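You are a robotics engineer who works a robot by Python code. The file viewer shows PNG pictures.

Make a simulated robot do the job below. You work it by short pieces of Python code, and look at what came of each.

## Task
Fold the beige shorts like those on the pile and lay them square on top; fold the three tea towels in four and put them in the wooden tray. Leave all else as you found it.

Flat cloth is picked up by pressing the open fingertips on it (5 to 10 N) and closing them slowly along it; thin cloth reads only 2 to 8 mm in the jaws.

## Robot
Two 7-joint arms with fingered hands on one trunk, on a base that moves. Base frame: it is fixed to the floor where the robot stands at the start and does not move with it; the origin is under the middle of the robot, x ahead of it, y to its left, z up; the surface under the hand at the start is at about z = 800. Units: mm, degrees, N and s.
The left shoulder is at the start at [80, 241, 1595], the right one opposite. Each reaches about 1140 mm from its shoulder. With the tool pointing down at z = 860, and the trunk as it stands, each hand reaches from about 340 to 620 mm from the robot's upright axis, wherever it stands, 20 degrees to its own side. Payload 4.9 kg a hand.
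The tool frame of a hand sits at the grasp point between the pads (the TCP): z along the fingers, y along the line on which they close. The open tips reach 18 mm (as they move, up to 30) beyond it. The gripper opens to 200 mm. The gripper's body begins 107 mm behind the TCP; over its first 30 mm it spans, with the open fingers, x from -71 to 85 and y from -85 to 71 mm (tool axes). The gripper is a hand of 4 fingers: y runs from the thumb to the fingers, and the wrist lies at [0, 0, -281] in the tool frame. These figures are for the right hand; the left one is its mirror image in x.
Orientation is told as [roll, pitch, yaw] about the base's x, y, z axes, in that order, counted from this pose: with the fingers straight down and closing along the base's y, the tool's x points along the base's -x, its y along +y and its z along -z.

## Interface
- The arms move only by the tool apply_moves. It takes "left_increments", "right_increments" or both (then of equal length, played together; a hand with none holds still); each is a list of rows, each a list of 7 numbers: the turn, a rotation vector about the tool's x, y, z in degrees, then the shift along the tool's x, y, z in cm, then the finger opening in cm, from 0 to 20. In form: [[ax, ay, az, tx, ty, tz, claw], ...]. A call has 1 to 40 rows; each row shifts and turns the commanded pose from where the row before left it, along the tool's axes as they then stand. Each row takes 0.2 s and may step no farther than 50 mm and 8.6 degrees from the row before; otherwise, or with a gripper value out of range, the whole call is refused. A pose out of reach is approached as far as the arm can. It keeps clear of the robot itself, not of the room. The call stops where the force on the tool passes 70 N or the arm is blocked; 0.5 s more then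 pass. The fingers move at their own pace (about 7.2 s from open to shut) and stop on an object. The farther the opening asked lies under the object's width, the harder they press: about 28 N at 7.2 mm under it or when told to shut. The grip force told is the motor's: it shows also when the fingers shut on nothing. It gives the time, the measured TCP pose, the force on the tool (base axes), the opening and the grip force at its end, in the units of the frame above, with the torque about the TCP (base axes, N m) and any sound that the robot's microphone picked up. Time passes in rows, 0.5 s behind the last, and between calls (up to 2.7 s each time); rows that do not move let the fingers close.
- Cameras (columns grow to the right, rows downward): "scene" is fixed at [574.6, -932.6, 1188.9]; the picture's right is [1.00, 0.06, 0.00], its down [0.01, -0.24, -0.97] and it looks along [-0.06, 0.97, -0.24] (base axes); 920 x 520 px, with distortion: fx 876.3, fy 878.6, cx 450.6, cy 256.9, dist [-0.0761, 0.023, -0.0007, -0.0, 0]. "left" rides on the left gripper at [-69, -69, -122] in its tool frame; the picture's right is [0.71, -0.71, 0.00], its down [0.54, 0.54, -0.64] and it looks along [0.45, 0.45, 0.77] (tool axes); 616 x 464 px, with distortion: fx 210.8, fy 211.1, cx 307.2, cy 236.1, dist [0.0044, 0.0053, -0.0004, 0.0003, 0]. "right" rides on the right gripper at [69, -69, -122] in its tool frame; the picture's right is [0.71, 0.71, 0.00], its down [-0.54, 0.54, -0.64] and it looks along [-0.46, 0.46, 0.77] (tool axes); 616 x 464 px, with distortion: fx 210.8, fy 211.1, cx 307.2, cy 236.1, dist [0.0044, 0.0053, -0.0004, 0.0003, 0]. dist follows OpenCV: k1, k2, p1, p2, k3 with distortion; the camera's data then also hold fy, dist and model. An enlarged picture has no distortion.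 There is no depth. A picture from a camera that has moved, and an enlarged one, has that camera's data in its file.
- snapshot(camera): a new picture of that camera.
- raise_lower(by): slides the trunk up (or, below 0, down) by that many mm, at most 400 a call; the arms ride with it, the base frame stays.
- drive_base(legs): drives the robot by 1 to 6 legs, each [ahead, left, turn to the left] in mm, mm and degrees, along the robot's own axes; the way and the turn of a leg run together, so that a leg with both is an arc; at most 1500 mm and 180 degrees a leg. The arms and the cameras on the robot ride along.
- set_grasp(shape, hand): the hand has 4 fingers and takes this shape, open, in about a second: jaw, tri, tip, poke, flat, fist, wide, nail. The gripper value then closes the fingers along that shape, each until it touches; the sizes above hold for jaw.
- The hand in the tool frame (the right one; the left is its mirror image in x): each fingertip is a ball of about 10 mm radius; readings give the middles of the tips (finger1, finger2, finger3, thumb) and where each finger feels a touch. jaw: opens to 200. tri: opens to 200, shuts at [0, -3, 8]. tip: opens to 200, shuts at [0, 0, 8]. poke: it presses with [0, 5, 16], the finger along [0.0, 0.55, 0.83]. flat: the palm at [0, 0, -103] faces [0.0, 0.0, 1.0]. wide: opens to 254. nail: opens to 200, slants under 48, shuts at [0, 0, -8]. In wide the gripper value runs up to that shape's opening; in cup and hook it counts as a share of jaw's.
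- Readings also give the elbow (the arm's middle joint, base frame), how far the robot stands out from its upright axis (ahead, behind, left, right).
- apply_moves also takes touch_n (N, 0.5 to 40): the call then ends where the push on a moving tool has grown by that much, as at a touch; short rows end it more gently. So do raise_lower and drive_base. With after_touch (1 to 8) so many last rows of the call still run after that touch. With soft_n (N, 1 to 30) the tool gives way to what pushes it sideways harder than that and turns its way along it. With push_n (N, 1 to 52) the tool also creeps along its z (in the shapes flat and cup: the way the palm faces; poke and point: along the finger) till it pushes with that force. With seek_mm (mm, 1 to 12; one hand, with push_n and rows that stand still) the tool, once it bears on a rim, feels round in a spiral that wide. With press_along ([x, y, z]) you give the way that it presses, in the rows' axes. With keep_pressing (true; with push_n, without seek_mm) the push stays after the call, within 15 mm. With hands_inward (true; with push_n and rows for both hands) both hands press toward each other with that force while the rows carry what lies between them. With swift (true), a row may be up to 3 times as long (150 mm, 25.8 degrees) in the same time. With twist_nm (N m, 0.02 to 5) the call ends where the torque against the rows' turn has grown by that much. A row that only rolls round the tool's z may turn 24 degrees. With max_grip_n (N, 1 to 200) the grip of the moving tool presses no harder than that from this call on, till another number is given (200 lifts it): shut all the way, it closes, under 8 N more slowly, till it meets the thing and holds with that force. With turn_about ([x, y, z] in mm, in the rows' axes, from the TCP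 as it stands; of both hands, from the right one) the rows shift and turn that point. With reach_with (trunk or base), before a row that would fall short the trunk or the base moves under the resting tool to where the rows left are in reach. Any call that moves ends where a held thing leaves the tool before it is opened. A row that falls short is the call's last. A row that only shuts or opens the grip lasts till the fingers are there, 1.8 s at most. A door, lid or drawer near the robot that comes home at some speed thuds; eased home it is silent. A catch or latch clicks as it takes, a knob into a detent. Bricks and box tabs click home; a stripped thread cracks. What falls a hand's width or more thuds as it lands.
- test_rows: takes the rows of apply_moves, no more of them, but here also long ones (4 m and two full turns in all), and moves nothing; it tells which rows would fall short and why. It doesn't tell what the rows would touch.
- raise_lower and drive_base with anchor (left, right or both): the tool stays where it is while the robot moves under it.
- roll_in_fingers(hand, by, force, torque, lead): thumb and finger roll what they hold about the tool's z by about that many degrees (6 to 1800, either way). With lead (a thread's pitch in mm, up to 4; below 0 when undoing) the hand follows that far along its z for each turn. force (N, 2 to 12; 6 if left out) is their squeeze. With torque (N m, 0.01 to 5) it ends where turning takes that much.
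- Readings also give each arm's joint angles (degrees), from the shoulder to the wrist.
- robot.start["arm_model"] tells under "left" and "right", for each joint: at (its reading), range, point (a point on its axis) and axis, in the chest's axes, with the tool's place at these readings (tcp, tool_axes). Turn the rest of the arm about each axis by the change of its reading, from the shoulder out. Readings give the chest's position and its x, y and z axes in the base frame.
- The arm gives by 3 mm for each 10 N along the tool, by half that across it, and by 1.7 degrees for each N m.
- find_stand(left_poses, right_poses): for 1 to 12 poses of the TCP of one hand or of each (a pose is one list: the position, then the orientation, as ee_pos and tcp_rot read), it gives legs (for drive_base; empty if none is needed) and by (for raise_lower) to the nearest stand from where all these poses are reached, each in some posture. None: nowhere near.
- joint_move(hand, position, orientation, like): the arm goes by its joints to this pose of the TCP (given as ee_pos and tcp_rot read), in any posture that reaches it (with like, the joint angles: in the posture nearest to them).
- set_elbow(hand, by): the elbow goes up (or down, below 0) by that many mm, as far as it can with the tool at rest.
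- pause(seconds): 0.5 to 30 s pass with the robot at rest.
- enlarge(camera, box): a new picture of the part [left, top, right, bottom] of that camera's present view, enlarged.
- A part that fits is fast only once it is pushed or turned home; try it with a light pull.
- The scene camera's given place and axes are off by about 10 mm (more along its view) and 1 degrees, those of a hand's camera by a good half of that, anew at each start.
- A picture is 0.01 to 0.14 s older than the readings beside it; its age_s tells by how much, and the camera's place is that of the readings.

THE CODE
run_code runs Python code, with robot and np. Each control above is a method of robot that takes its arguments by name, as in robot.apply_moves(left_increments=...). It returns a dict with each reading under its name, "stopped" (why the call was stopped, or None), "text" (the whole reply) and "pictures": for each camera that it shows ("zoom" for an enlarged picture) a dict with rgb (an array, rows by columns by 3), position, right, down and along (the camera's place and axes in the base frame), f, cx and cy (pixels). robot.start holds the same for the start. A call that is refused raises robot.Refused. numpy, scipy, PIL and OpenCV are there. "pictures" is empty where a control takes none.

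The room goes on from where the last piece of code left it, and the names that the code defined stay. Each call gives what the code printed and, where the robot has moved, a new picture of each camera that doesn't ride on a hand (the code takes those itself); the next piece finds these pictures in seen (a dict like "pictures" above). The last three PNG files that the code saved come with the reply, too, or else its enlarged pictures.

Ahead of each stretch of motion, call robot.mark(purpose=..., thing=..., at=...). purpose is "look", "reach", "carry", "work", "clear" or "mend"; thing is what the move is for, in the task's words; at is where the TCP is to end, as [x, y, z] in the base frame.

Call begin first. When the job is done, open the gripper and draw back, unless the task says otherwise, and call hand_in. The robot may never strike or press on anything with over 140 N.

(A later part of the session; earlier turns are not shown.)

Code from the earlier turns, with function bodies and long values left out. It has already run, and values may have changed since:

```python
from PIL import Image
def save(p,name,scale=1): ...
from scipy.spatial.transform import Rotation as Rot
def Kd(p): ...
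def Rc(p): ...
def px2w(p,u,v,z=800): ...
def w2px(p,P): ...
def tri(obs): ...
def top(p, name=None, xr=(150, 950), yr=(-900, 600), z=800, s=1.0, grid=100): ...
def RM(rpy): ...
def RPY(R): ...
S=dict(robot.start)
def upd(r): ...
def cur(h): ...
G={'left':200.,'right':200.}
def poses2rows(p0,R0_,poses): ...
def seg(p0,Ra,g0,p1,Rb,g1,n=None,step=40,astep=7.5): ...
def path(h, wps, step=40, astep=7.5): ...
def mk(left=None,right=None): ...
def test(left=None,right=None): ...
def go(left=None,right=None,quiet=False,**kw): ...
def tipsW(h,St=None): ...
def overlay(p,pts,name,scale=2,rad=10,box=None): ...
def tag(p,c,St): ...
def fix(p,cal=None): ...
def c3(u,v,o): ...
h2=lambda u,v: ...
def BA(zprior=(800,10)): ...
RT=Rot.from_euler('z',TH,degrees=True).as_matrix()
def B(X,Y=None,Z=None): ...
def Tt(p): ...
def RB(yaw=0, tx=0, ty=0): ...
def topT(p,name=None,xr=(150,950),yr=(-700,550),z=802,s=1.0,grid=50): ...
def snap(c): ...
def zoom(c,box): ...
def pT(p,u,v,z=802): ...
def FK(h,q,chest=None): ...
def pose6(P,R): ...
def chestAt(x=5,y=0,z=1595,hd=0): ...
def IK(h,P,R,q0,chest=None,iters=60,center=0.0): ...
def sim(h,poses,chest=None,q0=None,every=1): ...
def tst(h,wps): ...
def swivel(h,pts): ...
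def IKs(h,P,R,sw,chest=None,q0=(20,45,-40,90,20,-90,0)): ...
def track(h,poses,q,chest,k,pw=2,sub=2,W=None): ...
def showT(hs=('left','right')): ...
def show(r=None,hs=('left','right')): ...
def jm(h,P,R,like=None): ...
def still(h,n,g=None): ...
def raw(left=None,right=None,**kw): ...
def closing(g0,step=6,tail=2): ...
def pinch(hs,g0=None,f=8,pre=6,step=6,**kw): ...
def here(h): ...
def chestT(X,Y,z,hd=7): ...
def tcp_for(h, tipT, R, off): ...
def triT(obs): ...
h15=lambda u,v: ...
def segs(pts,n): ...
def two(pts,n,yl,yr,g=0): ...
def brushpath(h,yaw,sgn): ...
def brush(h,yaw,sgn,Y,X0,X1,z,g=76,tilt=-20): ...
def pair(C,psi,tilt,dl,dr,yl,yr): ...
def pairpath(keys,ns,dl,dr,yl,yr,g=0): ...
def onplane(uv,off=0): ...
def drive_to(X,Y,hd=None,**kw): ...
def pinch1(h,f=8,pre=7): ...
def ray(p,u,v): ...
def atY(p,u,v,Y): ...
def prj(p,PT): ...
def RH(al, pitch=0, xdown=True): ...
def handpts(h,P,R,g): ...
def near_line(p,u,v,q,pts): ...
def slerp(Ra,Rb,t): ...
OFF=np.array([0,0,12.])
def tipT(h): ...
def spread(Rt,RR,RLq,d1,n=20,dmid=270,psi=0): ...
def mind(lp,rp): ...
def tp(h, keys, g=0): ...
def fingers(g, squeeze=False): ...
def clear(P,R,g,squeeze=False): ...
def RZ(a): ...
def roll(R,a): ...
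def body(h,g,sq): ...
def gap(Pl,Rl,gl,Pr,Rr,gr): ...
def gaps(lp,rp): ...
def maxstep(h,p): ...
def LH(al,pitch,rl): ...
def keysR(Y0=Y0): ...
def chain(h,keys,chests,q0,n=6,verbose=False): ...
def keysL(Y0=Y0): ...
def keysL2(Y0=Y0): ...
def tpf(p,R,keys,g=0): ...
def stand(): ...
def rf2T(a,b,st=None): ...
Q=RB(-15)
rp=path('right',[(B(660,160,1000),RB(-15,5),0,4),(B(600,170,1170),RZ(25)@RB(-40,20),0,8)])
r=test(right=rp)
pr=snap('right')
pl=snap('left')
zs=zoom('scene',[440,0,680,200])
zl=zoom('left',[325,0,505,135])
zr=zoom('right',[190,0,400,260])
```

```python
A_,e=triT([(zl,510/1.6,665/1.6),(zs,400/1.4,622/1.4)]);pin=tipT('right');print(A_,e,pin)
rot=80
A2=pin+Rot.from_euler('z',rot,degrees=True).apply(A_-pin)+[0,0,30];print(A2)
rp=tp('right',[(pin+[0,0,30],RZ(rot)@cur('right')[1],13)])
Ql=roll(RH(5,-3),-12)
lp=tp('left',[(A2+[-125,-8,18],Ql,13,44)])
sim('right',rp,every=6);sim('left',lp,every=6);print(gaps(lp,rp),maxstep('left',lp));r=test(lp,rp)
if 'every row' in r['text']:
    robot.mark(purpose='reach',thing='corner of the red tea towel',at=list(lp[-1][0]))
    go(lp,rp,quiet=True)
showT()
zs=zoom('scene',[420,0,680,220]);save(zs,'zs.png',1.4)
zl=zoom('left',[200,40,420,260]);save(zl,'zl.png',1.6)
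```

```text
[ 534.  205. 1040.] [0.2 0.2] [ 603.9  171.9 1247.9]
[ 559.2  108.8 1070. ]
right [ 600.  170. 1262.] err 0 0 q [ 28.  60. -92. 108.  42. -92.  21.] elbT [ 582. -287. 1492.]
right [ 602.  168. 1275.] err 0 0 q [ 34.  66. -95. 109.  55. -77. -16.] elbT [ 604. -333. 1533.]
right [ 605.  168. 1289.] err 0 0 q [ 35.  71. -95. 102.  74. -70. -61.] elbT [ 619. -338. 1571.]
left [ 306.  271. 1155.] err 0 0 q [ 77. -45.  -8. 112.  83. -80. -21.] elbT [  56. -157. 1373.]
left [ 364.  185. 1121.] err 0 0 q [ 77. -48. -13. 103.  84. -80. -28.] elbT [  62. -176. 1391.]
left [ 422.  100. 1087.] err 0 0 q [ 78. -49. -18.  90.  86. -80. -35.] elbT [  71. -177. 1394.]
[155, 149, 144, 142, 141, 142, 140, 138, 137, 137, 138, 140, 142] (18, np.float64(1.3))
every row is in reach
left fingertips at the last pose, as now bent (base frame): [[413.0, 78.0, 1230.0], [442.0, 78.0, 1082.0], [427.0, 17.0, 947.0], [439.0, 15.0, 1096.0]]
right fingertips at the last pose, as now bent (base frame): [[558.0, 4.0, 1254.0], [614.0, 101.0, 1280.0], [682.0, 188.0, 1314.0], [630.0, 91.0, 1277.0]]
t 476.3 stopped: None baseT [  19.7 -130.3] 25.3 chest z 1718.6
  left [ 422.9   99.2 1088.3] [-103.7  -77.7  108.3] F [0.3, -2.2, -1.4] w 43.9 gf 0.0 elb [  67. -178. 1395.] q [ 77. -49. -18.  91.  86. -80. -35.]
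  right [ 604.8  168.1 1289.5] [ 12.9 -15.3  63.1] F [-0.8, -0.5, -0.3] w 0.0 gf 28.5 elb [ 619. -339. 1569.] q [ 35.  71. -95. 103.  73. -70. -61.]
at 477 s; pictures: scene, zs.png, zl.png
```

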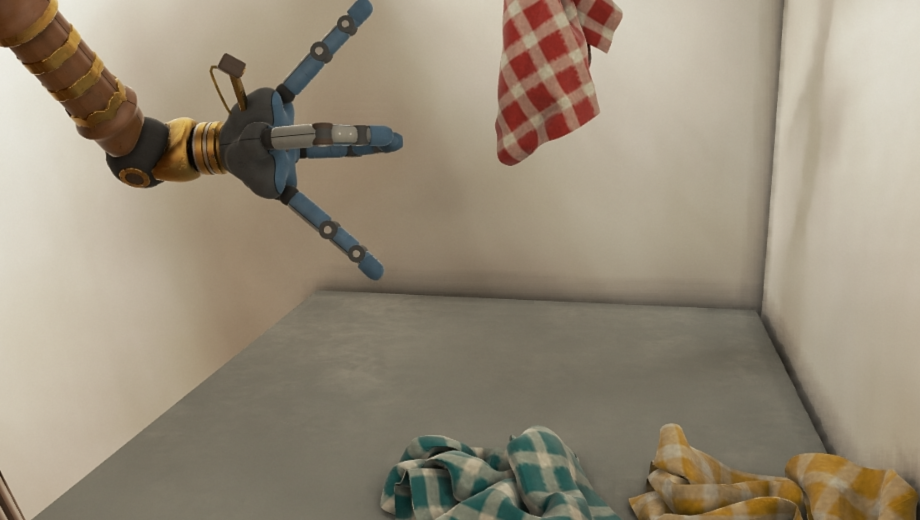

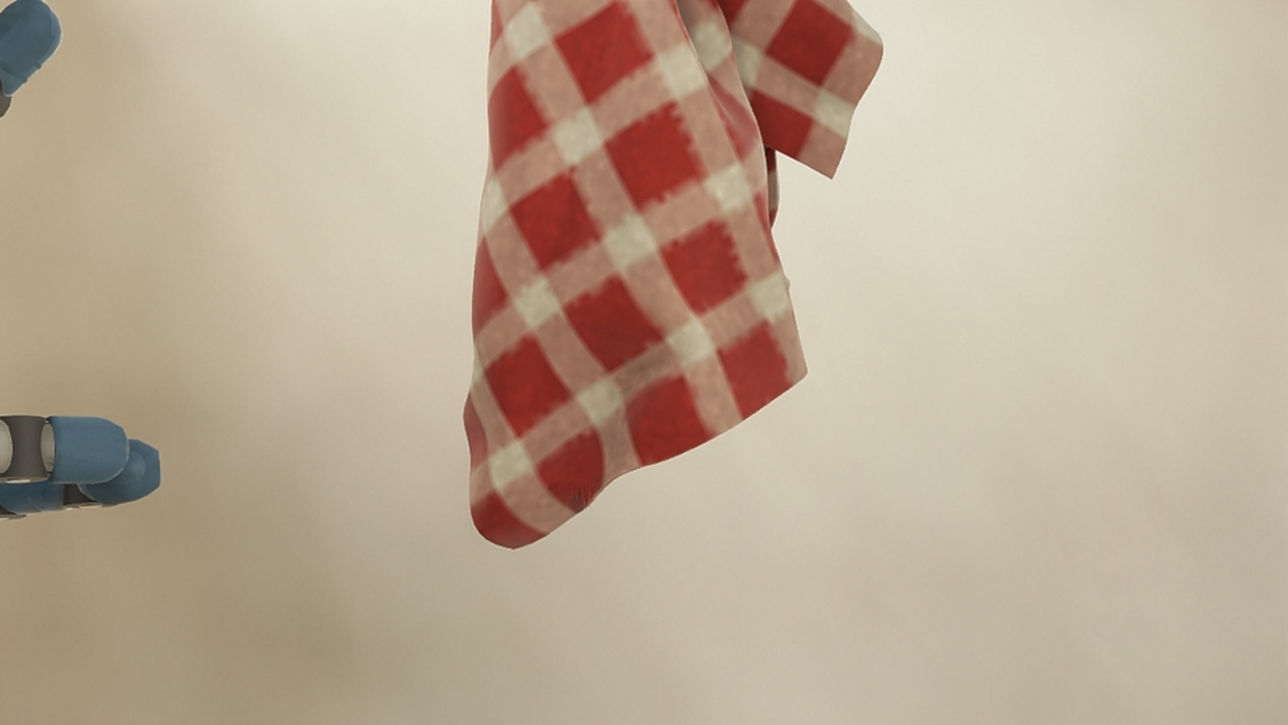

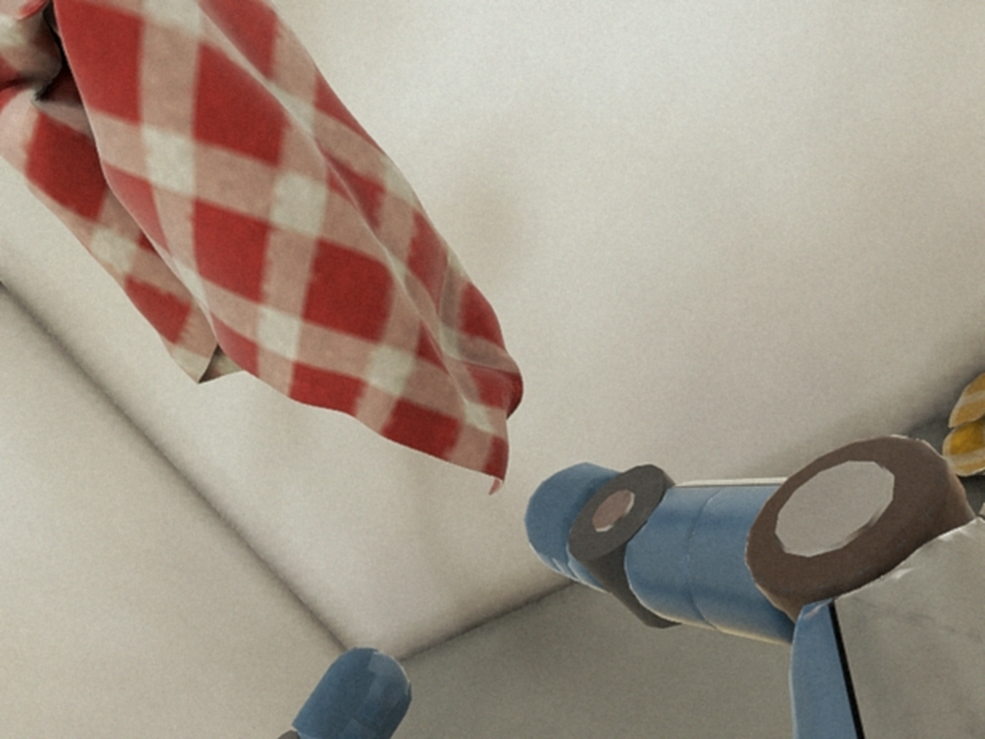

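```python
L=[(478,412),(388,368),(278,333),(398,270),(440,330),(298,205),(497,485),(522,385),(505,420)]
Sx=[(510,465),(600,400),(537,300),(690,340),(632,240),(470,400),(513,548),(582,510),(470,500)]
for a in L:
    out=[]
    for b in Sx:
        X,e=triT([(zl,a[0]/1.6,a[1]/1.6),(zs,b[0]/1.4,b[1]/1.4)])
        if e[0]<2.5: out.append((b,X.tolist(),float(e[0])))
    print(a,out)
z2=zoom('left',[290,140,370,215]);save(z2,'z2.png',1.3)
zr=zoom('right',[220,0,380,120]);save(zr,'zr.png',1.3)
```

```text
(478, 412) [((510, 465), [566.0, 113.0, 1088.0], 0.7)]
(388, 368) []
(278, 333) []
(398, 270) [((537, 300), [574.0, 113.0, 1142.0], 0.5)]
(440, 330) []
(298, 205) []
(497, 485) [((513, 548), [566.0, 123.0, 1059.0], 0.9)]
(522, 385) [((510, 465), [568.0, 95.0, 1089.0], 0.5)]
(505, 420) [((582, 510), [590.0, 113.0, 1073.0], 0.6)]
at 477 s; pictures: z2.png, zr.png
```

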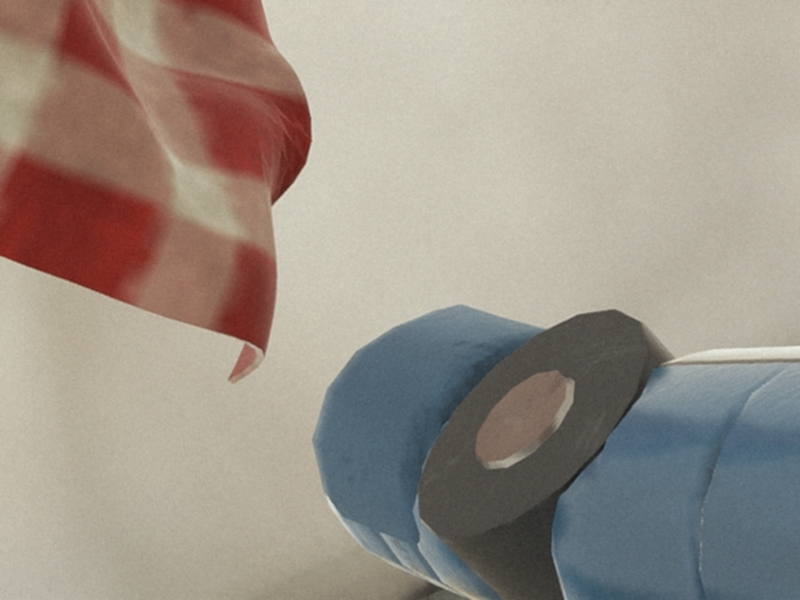

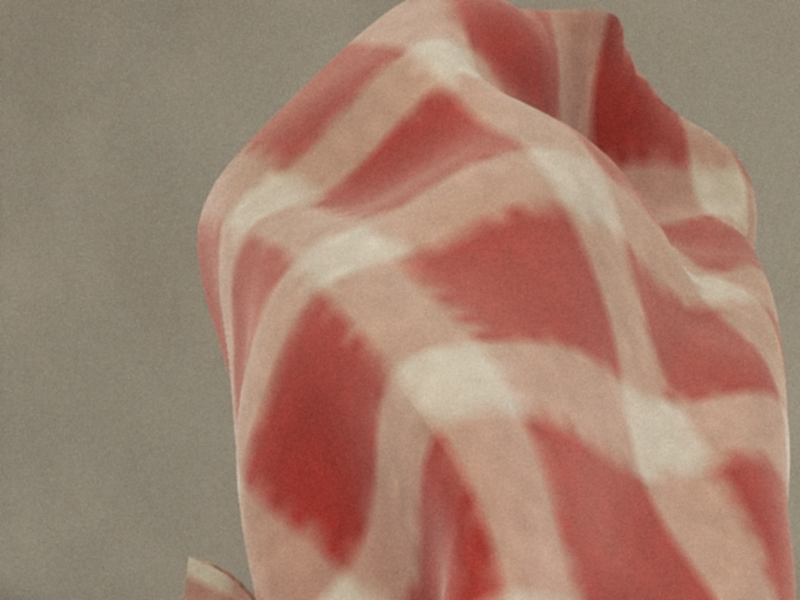

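```python
pin=tipT('right')
C2=pin+Rot.from_euler('z',40,degrees=True).apply(np.array([563,119,1082.])-pin);print(C2)
rp=tp('right',[(pin,RZ(40)@cur('right')[1],8)])
Ql=roll(RH(0,-5),-10)
lp=tp('left',[(C2+[-85,0,-6],Ql,8,44)])
sim('right',rp,every=7);sim('left',lp,every=7);print(gaps(lp,rp));r=test(lp,rp)
if 'every row' in r['text']:
    robot.mark(purpose='reach',thing='corner of the red tea towel',at=list(B(C2)))
    go(lp,rp,quiet=True)
showT()
zs=zoom('scene',[460,20,680,200]);save(zs,'zs.png',1.4)
zl=zoom('left',[230,90,390,250]);save(zl,'zl.png',1.6)
```

```text
[ 606.6  105.2 1082. ]
right [ 605.  168. 1289.] err 0 0 q [ 34.  71. -94. 101.  76. -70. -68.] elbT [ 620. -336. 1571.]
right [ 607.  170. 1289.] err 0 0 q [  29.   73.  -93.   90.   90.  -76. -110.] elbT [ 625. -296. 1587.]
left [ 434.  100. 1087.] err 0 0 q [ 78. -48. -19.  89.  86. -79. -35.] elbT [  72. -173. 1390.]
left [ 510.  105. 1075.] err 0 0 q [ 83. -42. -30.  80.  84. -75. -38.] elbT [  95. -132. 1363.]
[143, 145, 147, 140, 132, 125, 117, 110]
every row is in reach
left fingertips at the last pose, as now bent (base frame): [[497.0, 71.0, 1218.0], [532.0, 73.0, 1071.0], [517.0, 17.0, 933.0], [523.0, 10.0, 1082.0]]
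right fingertips at the last pose, as now bent (base frame): [[634.0, -15.0, 1254.0], [614.0, 96.0, 1280.0], [610.0, 206.0, 1314.0], [632.0, 99.0, 1278.0]]
t 478.8 stopped: None baseT [  19.7 -130.3] 25.3 chest z 1718.8
  left [ 510.2  105.7 1075.2] [-116.7  -78.8  116.2] F [-1.9, -2.7, -2.9] w 43.9 gf 0.1 elb [  93. -133. 1365.] q [ 82. -42. -30.  81.  84. -76. -38.]
  right [ 607.5  169.8 1288.9] [ 13.  -15.3 102.9] F [-1.2, -1.3, 1.7] w 0.0 gf 28.5 elb [ 625. -298. 1586.] q [  29.   73.  -93.   91.   90.  -76. -109.]
at 479 s; pictures: scene, zs.png, zl.png
```

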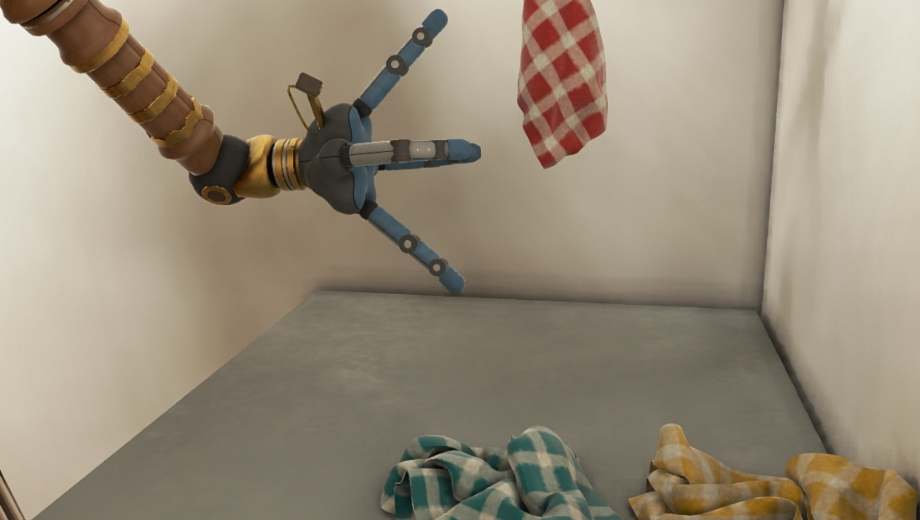

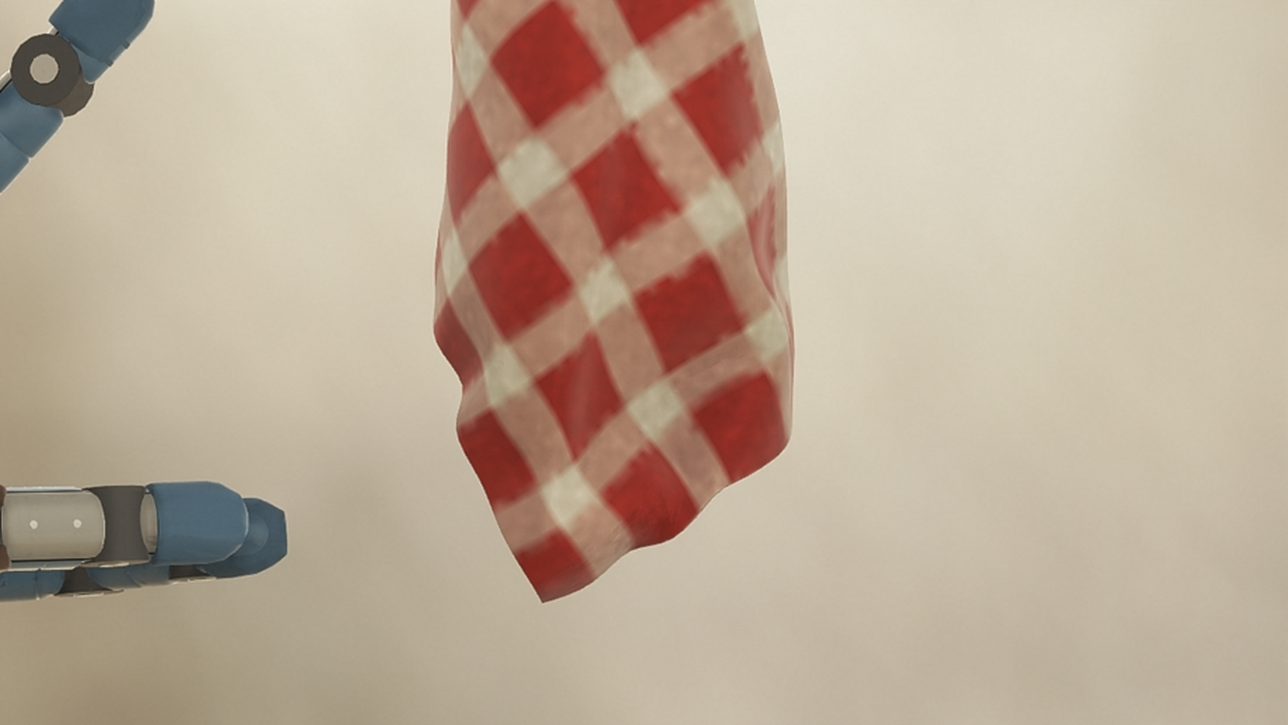

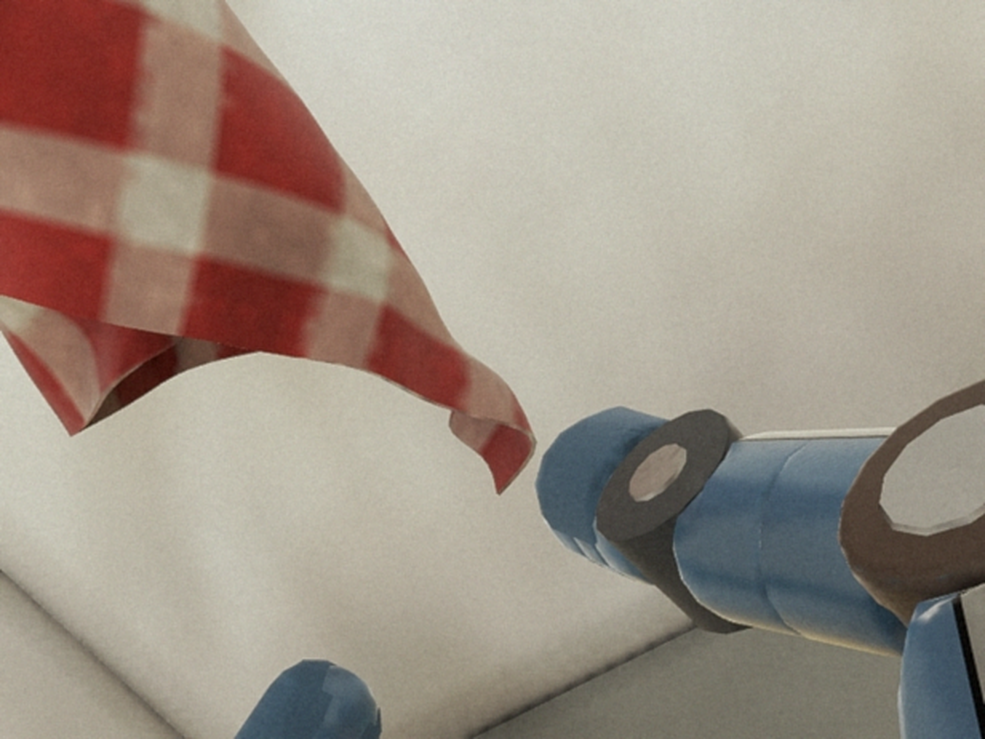

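```python
le=[(543/1.4,602/1.4),(512/1.4,550/1.4),(457/1.4,428/1.4),(462/1.4,382/1.4),(435/1.4,330/1.4)]
for uv in[(535,445),(505,425),(465,413),(415,392),(365,370),(305,357)]: print(uv,near_line(zl,uv[0]/1.6,uv[1]/1.6,zs,le))
print('cross2',triT([(zl,358/1.6,258/1.6),(zs,505/1.4,372/1.4)]),'cross1',triT([(zl,480/1.6,378/1.6),(zs,567/1.4,495/1.4)]))
print([atY(zs,555/1.4,490/1.4,Y) for Y in(100,110)],[atY(zs,543/1.4,602/1.4,Y) for Y in(100,110)])
```

```text
(535, 445) (np.float64(0.08352423029039005), array([ 604.,   98., 1062.]))
(505, 425) (np.float64(0.1858103445660158), array([ 597.,  100., 1072.]))
(465, 413) (np.float64(0.1783971830802044), array([ 592.,  105., 1081.]))
(415, 392) (np.float64(0.08397361296914517), array([ 587.,  109., 1092.]))
(365, 370) (np.float64(0.0046726560144487415), array([ 581.,  113., 1103.]))
(305, 357) (np.float64(0.0856359971726642), array([ 581.,  122., 1112.]))
cross2 (array([ 594.,  105., 1119.]), array([0.4, 0.4])) cross1 (array([ 611.,  102., 1084.]), array([2.8, 2.8]))
[array([ 609.,  100., 1088.]), array([ 608.,  110., 1087.])] [array([ 606.,  100., 1058.]), array([ 605.,  110., 1057.])]
at 479 s; pictures: none, as the robot has not moved
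```

```python
Ql=roll(RH(-8,-12),-5)
lp=tp('left',[([575,107,1077],Ql,4,40),([615,101.5,1085],Ql,4,36)])
Pr,Rr=cur('right');print([gap(a[0],a[1],a[2],Pr,Rr,0) for a in lp]);r=test(lp)
go(lp,quiet=True);showT(['left'])
zs=zoom('scene',[460,20,680,200]);save(zs,'zs.png',1.2)
zl=zoom('left',[210,120,410,300]);save(zl,'zl.png',1.5)
```

```text
[102, 95, 89, 83, 76, 70, 64, 59]
every row is in reach
left fingertips at the last pose, as now bent (base frame): [[573.0, 52.0, 1223.0], [628.0, 58.0, 1082.0], [626.0, 12.0, 941.0], [610.0, -4.0, 1088.0]]
t 482.2 stopped: None baseT [  19.7 -130.3] 25.3 chest z 1718.9
  left [ 603.5  103.  1082.9] [-158.1  -77.1  150. ] F [1.0, -2.5, -0.8] w 35.5 gf 0.1 elb [ 118.  -55. 1327.] q [ 92. -32. -51.  65.  90. -74. -46.]
at 483 s; pictures: scene, zs.png, zl.png
```

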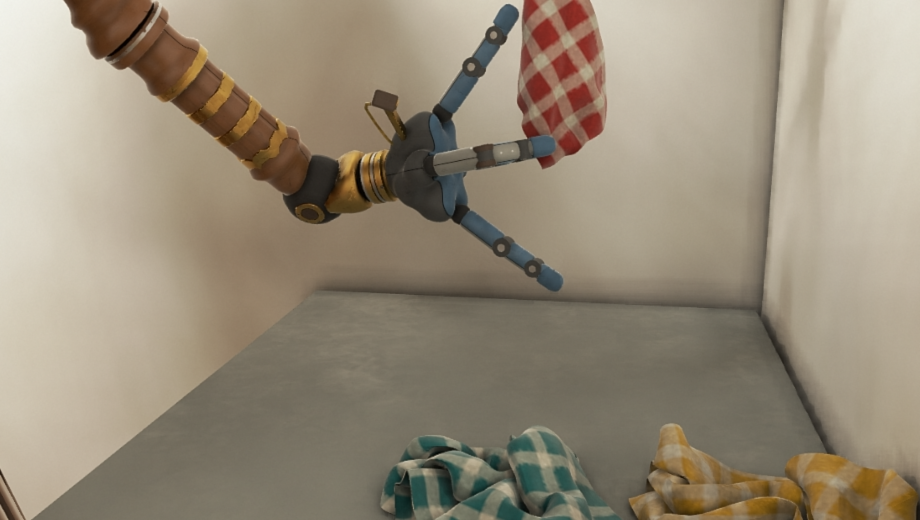

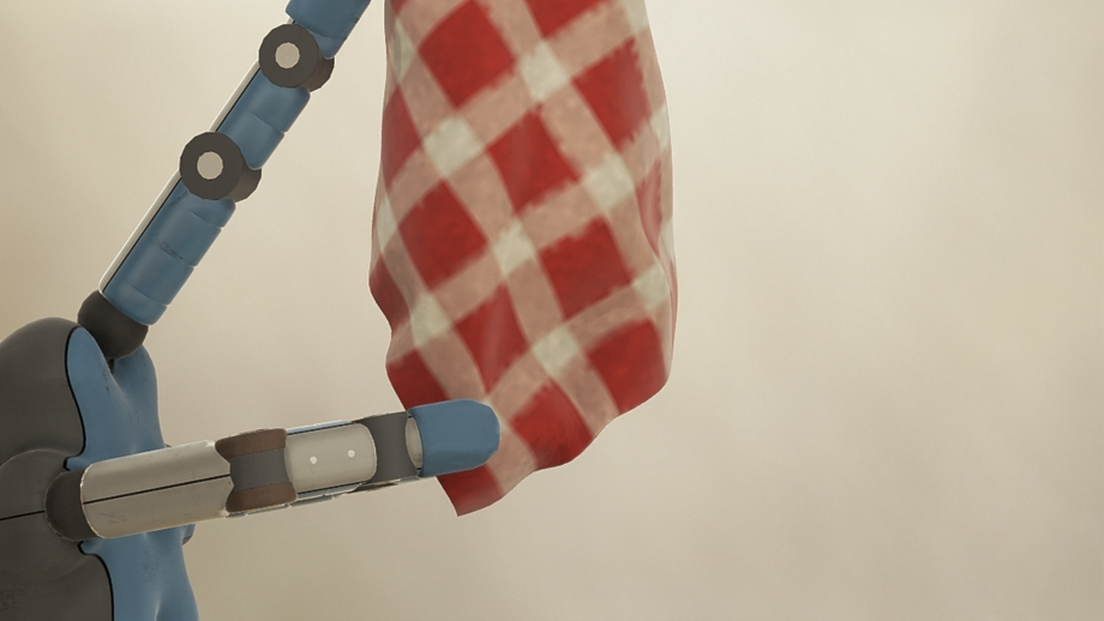

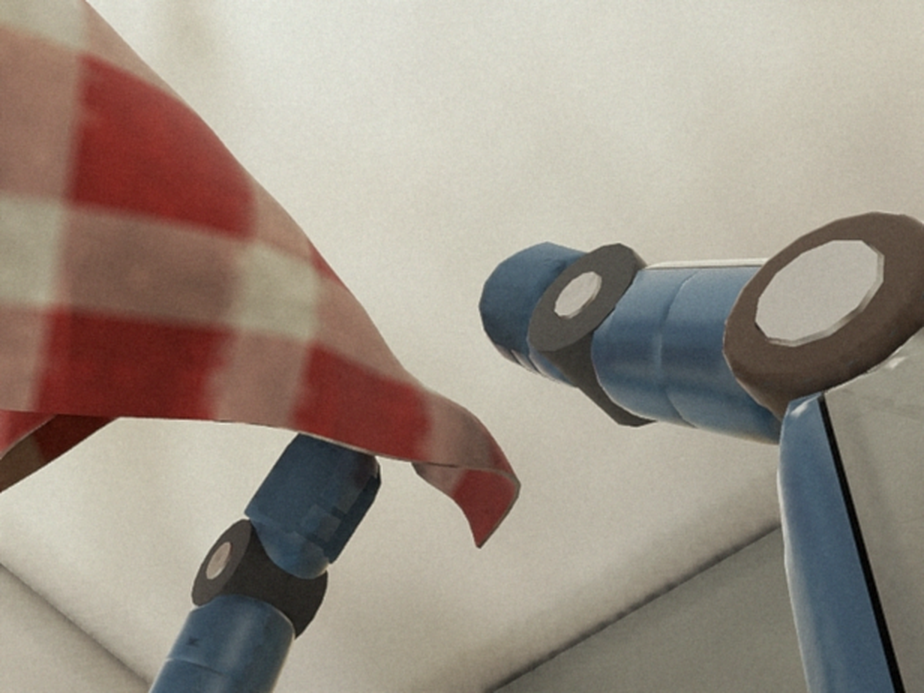

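```python
raw(left=still('left',1,0));print(S['left_fingertips'])
zs=zoom('scene',[460,20,680,200]);save(zs,'zs.png',1.0)
pin=tipT('right');Qr0=cur('right')[1];Ql0=cur('left')[1]
QL1=LH(10,10,-85)
lp=tp('left',[([550,130,1140],slerp(Ql0,QL1,0.5),6),([520,190,1275],QL1,8)])
rp=tp('right',[(pin+[20,0,0],Qr0,6),(pin+[50,10,0],RZ(-25)@Qr0,8)])
print(gaps(lp,rp),[round(np.linalg.norm(a[0]+a[1]@OFF-b[0]-b[1]@OFF)) for a,b in zip(lp,rp)],maxstep('left',lp))
qL=sim('left',lp,every=4);qR=sim('right',rp,every=6);r=test(lp,rp)
```

```text
t 485.9 stopped: None baseT [  19.7 -130.3] 25.3 chest z 1718.9
  left [ 603.7  102.6 1083.9] [-158.   -77.1  149.9] F [0.6, -1.7, -1.5] w 0.0 gf 28.0 elb [ 118.  -56. 1327.] q [ 92. -32. -51.  65.  90. -74. -46.]
[[-127.2, -0.7, 2.7], [-1.0, 7.9, 12.5], [117.7, -0.1, 5.8], [-0.4, -7.0, 10.2]]
[55, 51, 54, 64, 79, 95, 103, 111, 102, 95, 91, 88, 79, 78] [194, 185, 177, 170, 165, 162, 150, 140, 132, 127, 124, 124, 128, 134] (19, np.float64(7.0))
left [ 593.  107. 1093.] err 0 0 q [ 89. -35. -47.  69.  90. -73. -38.] elbT [ 114.  -74. 1335.]
left [ 549.  124. 1130.] err 0 0 q [ 81. -45. -36.  87.  86. -68.  -5.] elbT [  96. -148. 1377.]
left [ 527.  151. 1191.] err 0 0 q [ 78. -53. -34. 106.  76. -62.  29.] elbT [  92. -198. 1422.]
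left [ 512.  180. 1260.] err 0 0 q [ 81. -60. -36. 122.  58. -64.  63.] elbT [ 117. -227. 1467.]
left [ 508.  188. 1277.] err 0 0 q [ 82. -62. -37. 126.  53. -65.  71.] elbT [ 129. -231. 1478.]
right [ 610.  170. 1289.] err 0 0 q [  29.   73.  -93.   89.   90.  -77. -110.] elbT [ 626. -296. 1585.]
right [ 631.  171. 1289.] err 0 0 q [  29.   73.  -92.   87.   90.  -76. -109.] elbT [ 626. -296. 1586.]
right [ 652.  177. 1289.] err 0 0 q [ 31.  73. -92.  89.  85. -72. -90.] elbT [ 626. -310. 1583.]
right [ 656.  178. 1289.] err 0 0 q [ 31.  73. -92.  90.  84. -71. -87.] elbT [ 625. -312. 1583.]
every row is in reach
left fingertips at the last pose, as now bent (base frame): [[524.0, 255.0, 1286.0], [538.0, 129.0, 1267.0], [537.0, 11.0, 1265.0], [538.0, 126.0, 1281.0]]
right fingertips at the last pose, as now bent (base frame): [[636.0, -6.0, 1254.0], [664.0, 103.0, 1280.0], [708.0, 204.0, 1314.0], [682.0, 97.0, 1278.0]]
at 486 s; pictures: scene, zs.png
```

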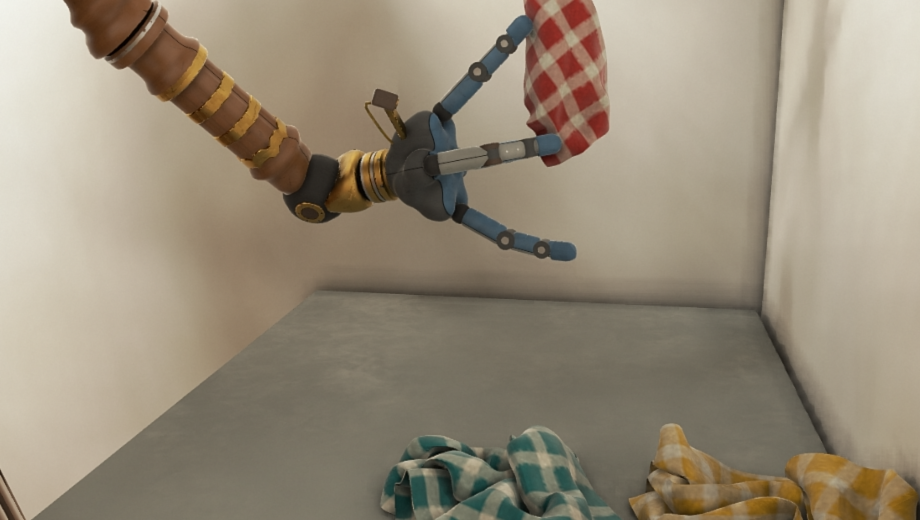

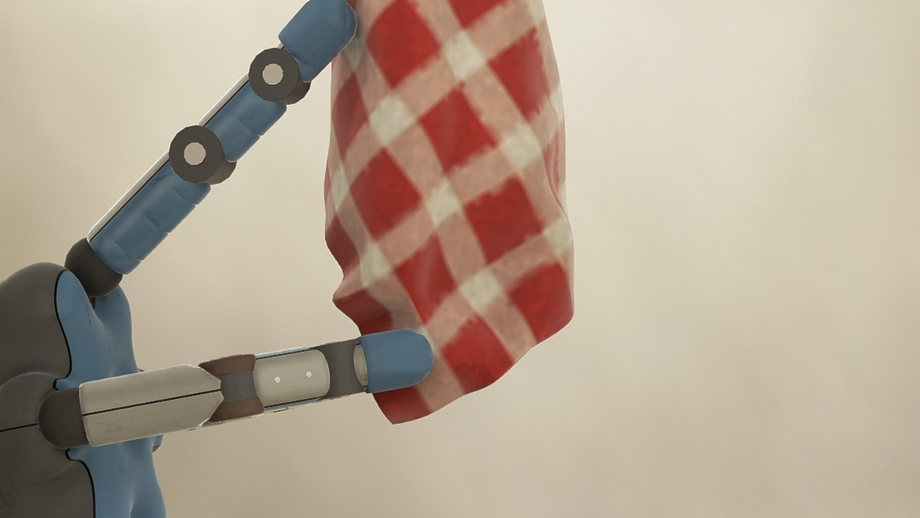

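```python
import inspect
showT(); print(stand()); print(G)
print({k:S[k] for k in S if k not in('text','pictures','arm_model')})
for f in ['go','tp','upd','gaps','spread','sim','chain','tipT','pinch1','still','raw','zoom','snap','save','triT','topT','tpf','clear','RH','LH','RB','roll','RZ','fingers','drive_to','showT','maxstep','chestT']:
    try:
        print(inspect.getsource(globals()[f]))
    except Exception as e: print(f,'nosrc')
print(OFF)
ps=snap('scene'); save(ps,'a.png')
pl=snap('left'); save(pl,'b.png'); pr=snap('right'); save(pr,'c.png')
```

```text
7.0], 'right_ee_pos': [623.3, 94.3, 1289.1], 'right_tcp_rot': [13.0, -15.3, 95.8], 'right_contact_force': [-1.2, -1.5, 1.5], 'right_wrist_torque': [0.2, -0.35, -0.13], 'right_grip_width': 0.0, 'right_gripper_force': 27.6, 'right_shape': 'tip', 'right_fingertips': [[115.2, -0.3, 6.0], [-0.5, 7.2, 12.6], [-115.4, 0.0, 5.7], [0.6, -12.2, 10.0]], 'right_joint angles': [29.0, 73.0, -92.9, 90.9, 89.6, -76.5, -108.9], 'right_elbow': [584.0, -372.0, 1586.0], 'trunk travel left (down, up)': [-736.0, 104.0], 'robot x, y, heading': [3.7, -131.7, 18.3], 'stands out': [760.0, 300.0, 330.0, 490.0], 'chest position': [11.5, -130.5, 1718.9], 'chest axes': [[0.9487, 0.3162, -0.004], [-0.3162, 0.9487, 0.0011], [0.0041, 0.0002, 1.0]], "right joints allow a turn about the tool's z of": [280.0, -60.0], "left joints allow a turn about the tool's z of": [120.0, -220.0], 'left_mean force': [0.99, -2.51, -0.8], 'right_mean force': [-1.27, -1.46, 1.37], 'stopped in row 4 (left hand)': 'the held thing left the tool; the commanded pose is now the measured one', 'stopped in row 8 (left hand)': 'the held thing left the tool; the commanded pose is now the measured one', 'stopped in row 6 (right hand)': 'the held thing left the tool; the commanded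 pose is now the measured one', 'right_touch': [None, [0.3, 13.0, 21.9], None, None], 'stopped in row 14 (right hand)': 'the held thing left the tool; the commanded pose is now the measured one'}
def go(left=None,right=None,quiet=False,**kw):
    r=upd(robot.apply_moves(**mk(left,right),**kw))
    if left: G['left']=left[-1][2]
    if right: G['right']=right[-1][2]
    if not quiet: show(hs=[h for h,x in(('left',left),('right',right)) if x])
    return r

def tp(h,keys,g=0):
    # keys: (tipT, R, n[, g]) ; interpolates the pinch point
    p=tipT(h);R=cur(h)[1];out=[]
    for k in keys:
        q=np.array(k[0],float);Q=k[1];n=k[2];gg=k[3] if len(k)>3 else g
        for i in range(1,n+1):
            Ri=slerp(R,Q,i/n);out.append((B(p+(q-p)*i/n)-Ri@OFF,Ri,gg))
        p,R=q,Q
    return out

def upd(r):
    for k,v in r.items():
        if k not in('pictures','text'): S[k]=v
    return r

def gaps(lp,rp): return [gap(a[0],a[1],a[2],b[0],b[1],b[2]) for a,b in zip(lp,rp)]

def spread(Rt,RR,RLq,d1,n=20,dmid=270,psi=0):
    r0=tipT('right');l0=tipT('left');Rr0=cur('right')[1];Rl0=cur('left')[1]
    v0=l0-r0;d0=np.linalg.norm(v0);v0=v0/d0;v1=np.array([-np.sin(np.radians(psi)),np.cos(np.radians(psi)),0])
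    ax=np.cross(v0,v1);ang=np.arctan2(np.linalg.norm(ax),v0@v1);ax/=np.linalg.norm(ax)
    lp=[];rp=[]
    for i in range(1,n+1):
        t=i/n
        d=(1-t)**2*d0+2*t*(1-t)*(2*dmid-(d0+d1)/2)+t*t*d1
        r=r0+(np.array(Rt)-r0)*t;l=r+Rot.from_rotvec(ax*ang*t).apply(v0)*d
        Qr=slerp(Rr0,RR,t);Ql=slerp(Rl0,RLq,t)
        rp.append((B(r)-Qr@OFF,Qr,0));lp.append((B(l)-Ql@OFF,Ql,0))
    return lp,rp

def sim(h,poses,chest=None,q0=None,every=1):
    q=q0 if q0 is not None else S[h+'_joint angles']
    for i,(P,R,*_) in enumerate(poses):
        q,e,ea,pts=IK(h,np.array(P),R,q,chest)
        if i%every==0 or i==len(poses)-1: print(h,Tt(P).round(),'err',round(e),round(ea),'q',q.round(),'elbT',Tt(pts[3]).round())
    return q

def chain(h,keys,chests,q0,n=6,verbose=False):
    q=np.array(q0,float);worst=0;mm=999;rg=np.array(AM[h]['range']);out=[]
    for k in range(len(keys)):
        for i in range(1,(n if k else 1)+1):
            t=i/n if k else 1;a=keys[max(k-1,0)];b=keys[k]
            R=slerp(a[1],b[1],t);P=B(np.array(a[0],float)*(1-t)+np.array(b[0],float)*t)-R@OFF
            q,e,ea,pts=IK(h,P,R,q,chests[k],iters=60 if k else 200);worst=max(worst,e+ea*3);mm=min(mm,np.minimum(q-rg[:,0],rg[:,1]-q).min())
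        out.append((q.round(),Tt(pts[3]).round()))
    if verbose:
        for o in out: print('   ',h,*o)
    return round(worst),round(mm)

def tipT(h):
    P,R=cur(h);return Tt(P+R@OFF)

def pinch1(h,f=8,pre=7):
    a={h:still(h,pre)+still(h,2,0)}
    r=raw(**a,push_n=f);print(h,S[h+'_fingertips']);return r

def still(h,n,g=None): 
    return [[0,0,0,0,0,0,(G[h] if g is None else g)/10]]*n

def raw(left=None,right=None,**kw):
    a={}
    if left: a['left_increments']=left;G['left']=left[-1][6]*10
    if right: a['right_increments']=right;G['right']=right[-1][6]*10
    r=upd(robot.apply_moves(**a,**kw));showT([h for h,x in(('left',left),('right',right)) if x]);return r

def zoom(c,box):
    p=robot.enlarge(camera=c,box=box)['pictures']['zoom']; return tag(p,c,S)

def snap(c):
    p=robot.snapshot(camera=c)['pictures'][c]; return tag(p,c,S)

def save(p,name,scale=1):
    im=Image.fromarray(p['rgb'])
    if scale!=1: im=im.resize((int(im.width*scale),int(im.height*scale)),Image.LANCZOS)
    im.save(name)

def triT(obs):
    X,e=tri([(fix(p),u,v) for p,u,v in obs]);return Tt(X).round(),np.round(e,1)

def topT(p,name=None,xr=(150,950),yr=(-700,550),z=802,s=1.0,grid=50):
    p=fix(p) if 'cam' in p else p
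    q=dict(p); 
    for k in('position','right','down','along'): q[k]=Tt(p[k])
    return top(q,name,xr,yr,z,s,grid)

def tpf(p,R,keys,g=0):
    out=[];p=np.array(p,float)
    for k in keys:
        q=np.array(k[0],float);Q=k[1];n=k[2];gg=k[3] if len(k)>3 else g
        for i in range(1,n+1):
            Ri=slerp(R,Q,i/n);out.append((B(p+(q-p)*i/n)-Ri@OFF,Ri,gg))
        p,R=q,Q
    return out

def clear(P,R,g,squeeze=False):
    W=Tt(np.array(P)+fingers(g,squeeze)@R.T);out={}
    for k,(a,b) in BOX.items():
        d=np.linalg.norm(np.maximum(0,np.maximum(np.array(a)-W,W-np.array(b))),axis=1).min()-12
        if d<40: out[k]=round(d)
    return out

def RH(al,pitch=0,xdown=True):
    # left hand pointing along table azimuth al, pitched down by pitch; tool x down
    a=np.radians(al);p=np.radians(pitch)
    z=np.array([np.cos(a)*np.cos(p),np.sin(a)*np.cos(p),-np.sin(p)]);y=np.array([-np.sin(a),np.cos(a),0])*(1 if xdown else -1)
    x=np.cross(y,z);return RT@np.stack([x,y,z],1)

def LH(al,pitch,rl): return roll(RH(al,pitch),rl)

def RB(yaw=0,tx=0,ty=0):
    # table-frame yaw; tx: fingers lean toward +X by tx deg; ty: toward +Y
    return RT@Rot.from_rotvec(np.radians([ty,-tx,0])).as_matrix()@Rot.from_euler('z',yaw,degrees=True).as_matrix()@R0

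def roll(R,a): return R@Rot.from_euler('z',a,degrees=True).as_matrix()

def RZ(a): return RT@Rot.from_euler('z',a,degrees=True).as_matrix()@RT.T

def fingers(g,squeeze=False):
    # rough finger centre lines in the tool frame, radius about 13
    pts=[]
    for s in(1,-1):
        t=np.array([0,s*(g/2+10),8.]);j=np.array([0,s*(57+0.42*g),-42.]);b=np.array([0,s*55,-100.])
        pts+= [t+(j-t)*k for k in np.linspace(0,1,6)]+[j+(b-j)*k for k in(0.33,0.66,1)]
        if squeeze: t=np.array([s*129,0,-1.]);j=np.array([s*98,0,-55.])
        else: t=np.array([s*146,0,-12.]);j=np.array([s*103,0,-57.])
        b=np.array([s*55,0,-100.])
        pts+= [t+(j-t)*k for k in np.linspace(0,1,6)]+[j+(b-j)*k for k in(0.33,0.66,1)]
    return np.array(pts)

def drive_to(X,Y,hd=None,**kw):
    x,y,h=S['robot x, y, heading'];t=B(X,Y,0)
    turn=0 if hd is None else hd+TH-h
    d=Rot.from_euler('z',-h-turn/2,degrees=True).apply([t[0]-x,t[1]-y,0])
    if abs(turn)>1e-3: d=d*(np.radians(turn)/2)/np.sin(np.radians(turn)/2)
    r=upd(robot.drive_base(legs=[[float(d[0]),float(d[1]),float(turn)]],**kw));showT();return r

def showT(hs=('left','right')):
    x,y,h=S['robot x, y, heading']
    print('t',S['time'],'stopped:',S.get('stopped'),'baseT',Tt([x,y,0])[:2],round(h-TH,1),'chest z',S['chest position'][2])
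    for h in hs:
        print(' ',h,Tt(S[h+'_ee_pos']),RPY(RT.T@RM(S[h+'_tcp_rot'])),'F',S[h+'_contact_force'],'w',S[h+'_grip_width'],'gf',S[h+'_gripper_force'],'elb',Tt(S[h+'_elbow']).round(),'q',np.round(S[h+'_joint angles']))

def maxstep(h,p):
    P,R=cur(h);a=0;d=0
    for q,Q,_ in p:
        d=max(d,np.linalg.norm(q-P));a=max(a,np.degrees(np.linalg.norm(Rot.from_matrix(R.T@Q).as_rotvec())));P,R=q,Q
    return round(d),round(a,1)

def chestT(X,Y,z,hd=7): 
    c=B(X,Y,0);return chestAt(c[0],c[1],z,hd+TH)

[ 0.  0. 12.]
at 486 s; pictures: a.png, b.png, c.png
```

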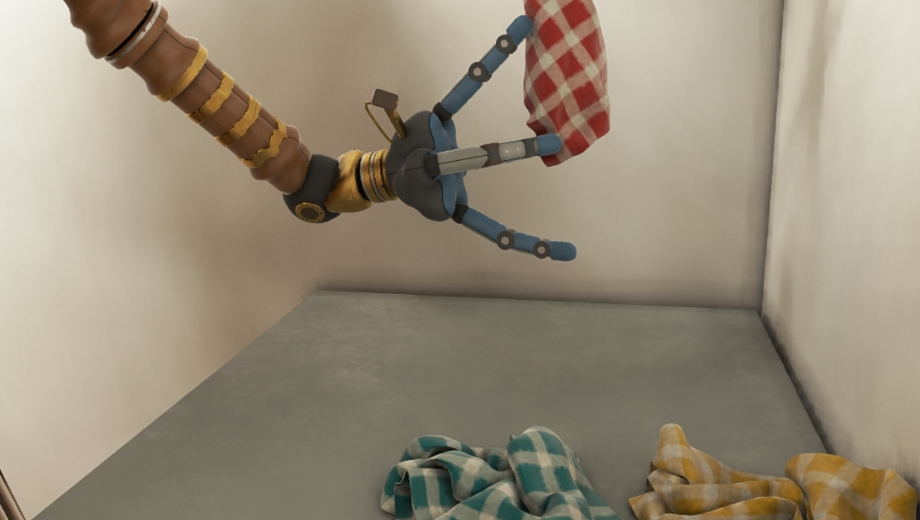

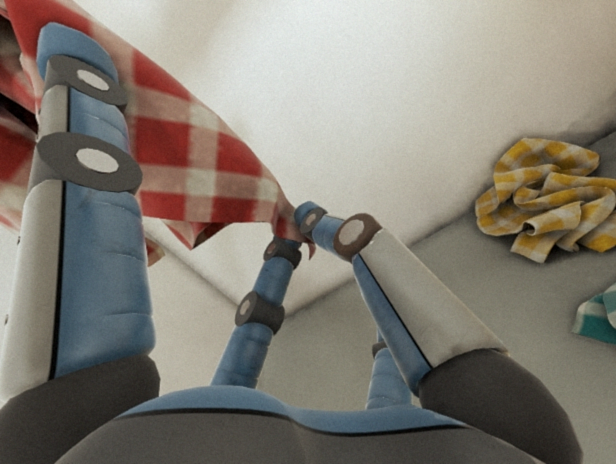

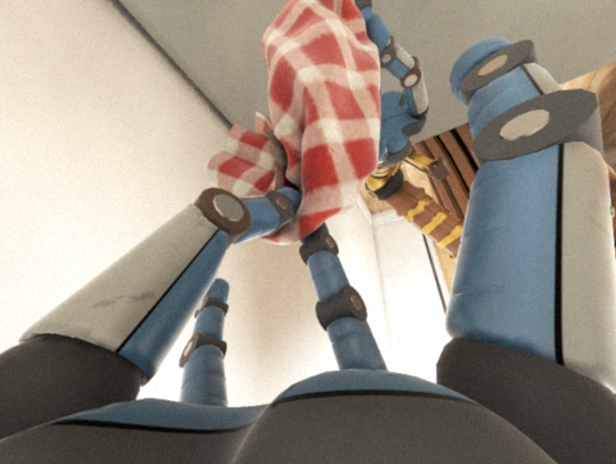

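```python
showT(); print(stand(),G)
for a,b in zip(lp,rp):
    l=Tt(a[0]+a[1]@OFF); r=Tt(b[0]+b[1]@OFF)
    print(l.round(),r.round(),round(np.linalg.norm(l-r)),RPY(RT.T@a[1]),RPY(RT.T@b[1]),a[2],b[2])
print(gaps(lp,rp)); print(maxstep('left',lp),maxstep('right',rp))
print(test(lp,rp)['text'][:300])
print(S['left_fingertips'],S['right_fingertips'])
```

```text
t 485.9 stopped: None baseT [  19.7 -130.3] 25.3 chest z 1718.9
  left [ 603.7  102.6 1083.9] [-158.   -77.1  149.9] F [0.6, -1.7, -1.5] w 0.0 gf 28.0 elb [ 118.  -56. 1327.] q [ 92. -32. -51.  65.  90. -74. -46.]
  right [ 607.2  169.6 1289.1] [ 13.  -15.3 102.8] F [-1.2, -1.5, 1.5] w 0.0 gf 27.6 elb [ 625. -298. 1586.] q [  29.   73.  -93.   91.   90.  -76. -109.]
(np.float64(19.722613287530812), np.float64(-130.26741160056304), 25.3) {'left': 0.0, 'right': 0}
[ 604.  106. 1095.] [ 607.  172. 1278.] 194 [-134.1  -73.6  127.8] [ 13.  -15.3 102.8] 0 0
[ 594.  111. 1104.] [ 611.  172. 1278.] 185 [-119.6  -68.5  115.1] [ 13.  -15.3 102.8] 0 0
[ 583.  116. 1113.] [ 614.  172. 1278.] 177 [-110.4  -62.7  107.9] [ 13.  -15.3 102.8] 0 0
[ 572.  120. 1122.] [ 617.  172. 1278.] 170 [-104.2  -56.6  103.6] [ 13.  -15.3 102.8] 0 0
[ 561.  125. 1131.] [ 621.  172. 1278.] 165 [-99.5 -50.3 100.9] [ 13.  -15.3 102.8] 0 0
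[ 550.  130. 1140.] [ 624.  172. 1278.] 162 [-95.8 -43.9  99.3] [ 13.  -15.3 102.8] 0 0
[ 546.  138. 1157.] [ 628.  173. 1278.] 150 [-93.3 -39.   98.5] [ 13.  -15.3  99.7] 0 0
[ 542.  145. 1174.] [ 631.  174. 1278.] 140 [-91.2 -34.2  98. ] [ 13.  -15.3  96.5] 0 0
[ 539.  152. 1191.] [ 635.  176. 1278.] 132 [-89.1 -29.3  97.7] [ 13.  -15.3  93.4] 0 0
[ 535.  160. 1207.] [ 639.  177. 1278.] 127 [-87.2 -24.4  97.7] [ 13.  -15.3  90.3] 0 0
[ 531.  168. 1224.] [ 643.  178. 1278.] 124 [-85.4 -19.5  97.8] [ 13.  -15.3  87.2] 0 0
[ 527.  175. 1241.] [ 646.  179. 1278.] 124 [-83.6 -14.6  98.1] [ 13.  -15.3  84.1] 0 0
[ 524.  182. 1258.] [ 650.  181. 1278.] 128 [-81.8  -9.8  98.5] [ 13.  -15.3  80.9] 0 0
[ 520.  190. 1275.] [ 654.  182. 1278.] 134 [-80.   -4.9  99.1] [ 13.  -15.3  77.8] 0 0
[55, 51, 54, 64, 79, 95, 103, 111, 102, 95, 91, 88, 79, 78]
(19, np.float64(7.0)) (4, np.float64(3.1))
every row is in reach
left fingertips at the last pose, as now bent (base frame): [[524.0, 255.0, 1286.0], [538.0, 129.0, 1267.0], [537.0, 11.0, 1265.0], [538.0, 126.0, 1281.0]]
right fingertips at the last pose, as now bent (base frame): [[636.0, -6.0, 1254.0], [664.0, 103.0, 1280.0], [708.0, 204.0, 1314.0], [682.0, 97.0, 1278.0]]
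every row is in reach
left fingertips at the last pose, as now bent (base frame): [[524.0, 255.0, 1286.0], [538.0, 129.0, 1267.0], [537.0, 11.0, 1265.0], [538.0, 126.0, 1281.0]]
right fingertips at the last pose, as now bent (base frame): [[636.0, -6.0, 1254.0], [664.0, 103.0, 1280.0], [708.0, 204.0
[[-127.2, -0.7, 2.7], [-1.0, 7.9, 12.5], [117.7, -0.1, 5.8], [-0.4, -7.0, 10.2]] [[115.2, -0.3, 6.0], [-0.5, 7.2, 12.6], [-115.4, 0.0, 5.7], [0.6, -12.2, 10.0]]
at 486 s; pictures: scene
```

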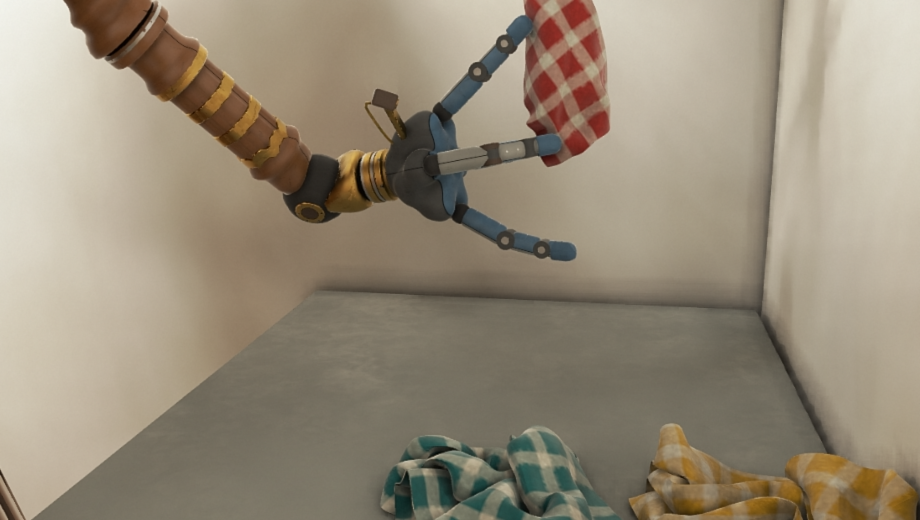

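```python
robot.mark(purpose="carry",thing="red tea towel",at=list(B(520,190,1275)))
go(lp,rp,quiet=True); showT()
print(S['left_fingertips'],S['right_fingertips'])
pl=snap('left'); save(pl,'b.png'); pr=snap('right'); save(pr,'c.png')
```

```text
t 489.8 stopped: None baseT [  19.7 -130.3] 25.3 chest z 1718.5
  left [ 507.3  189.8 1276. ] [-80.2  -4.9  99. ] F [-1.0, -1.9, -2.3] w 0.0 gf 28.4 elb [  84. -225. 1451.] q [ 76. -58. -37. 126.  55. -60.  76.]
  right [ 655.2  179.1 1289.4] [ 12.8 -15.4  78.2] F [-1.7, -2.1, 1.6] w 0.0 gf 28.1 elb [ 624. -313. 1583.] q [ 31.  73. -92.  90.  84. -71. -86.]
[[-129.1, 0.0, 1.6], [0.7, 5.8, 12.4], [115.8, 0.1, 5.6], [-0.4, -7.0, 10.2]] [[115.2, -0.3, 6.0], [-0.5, 7.2, 12.6], [-115.4, 0.0, 5.7], [0.6, -12.2, 10.0]]
at 490 s; pictures: scene, b.png, c.png
```

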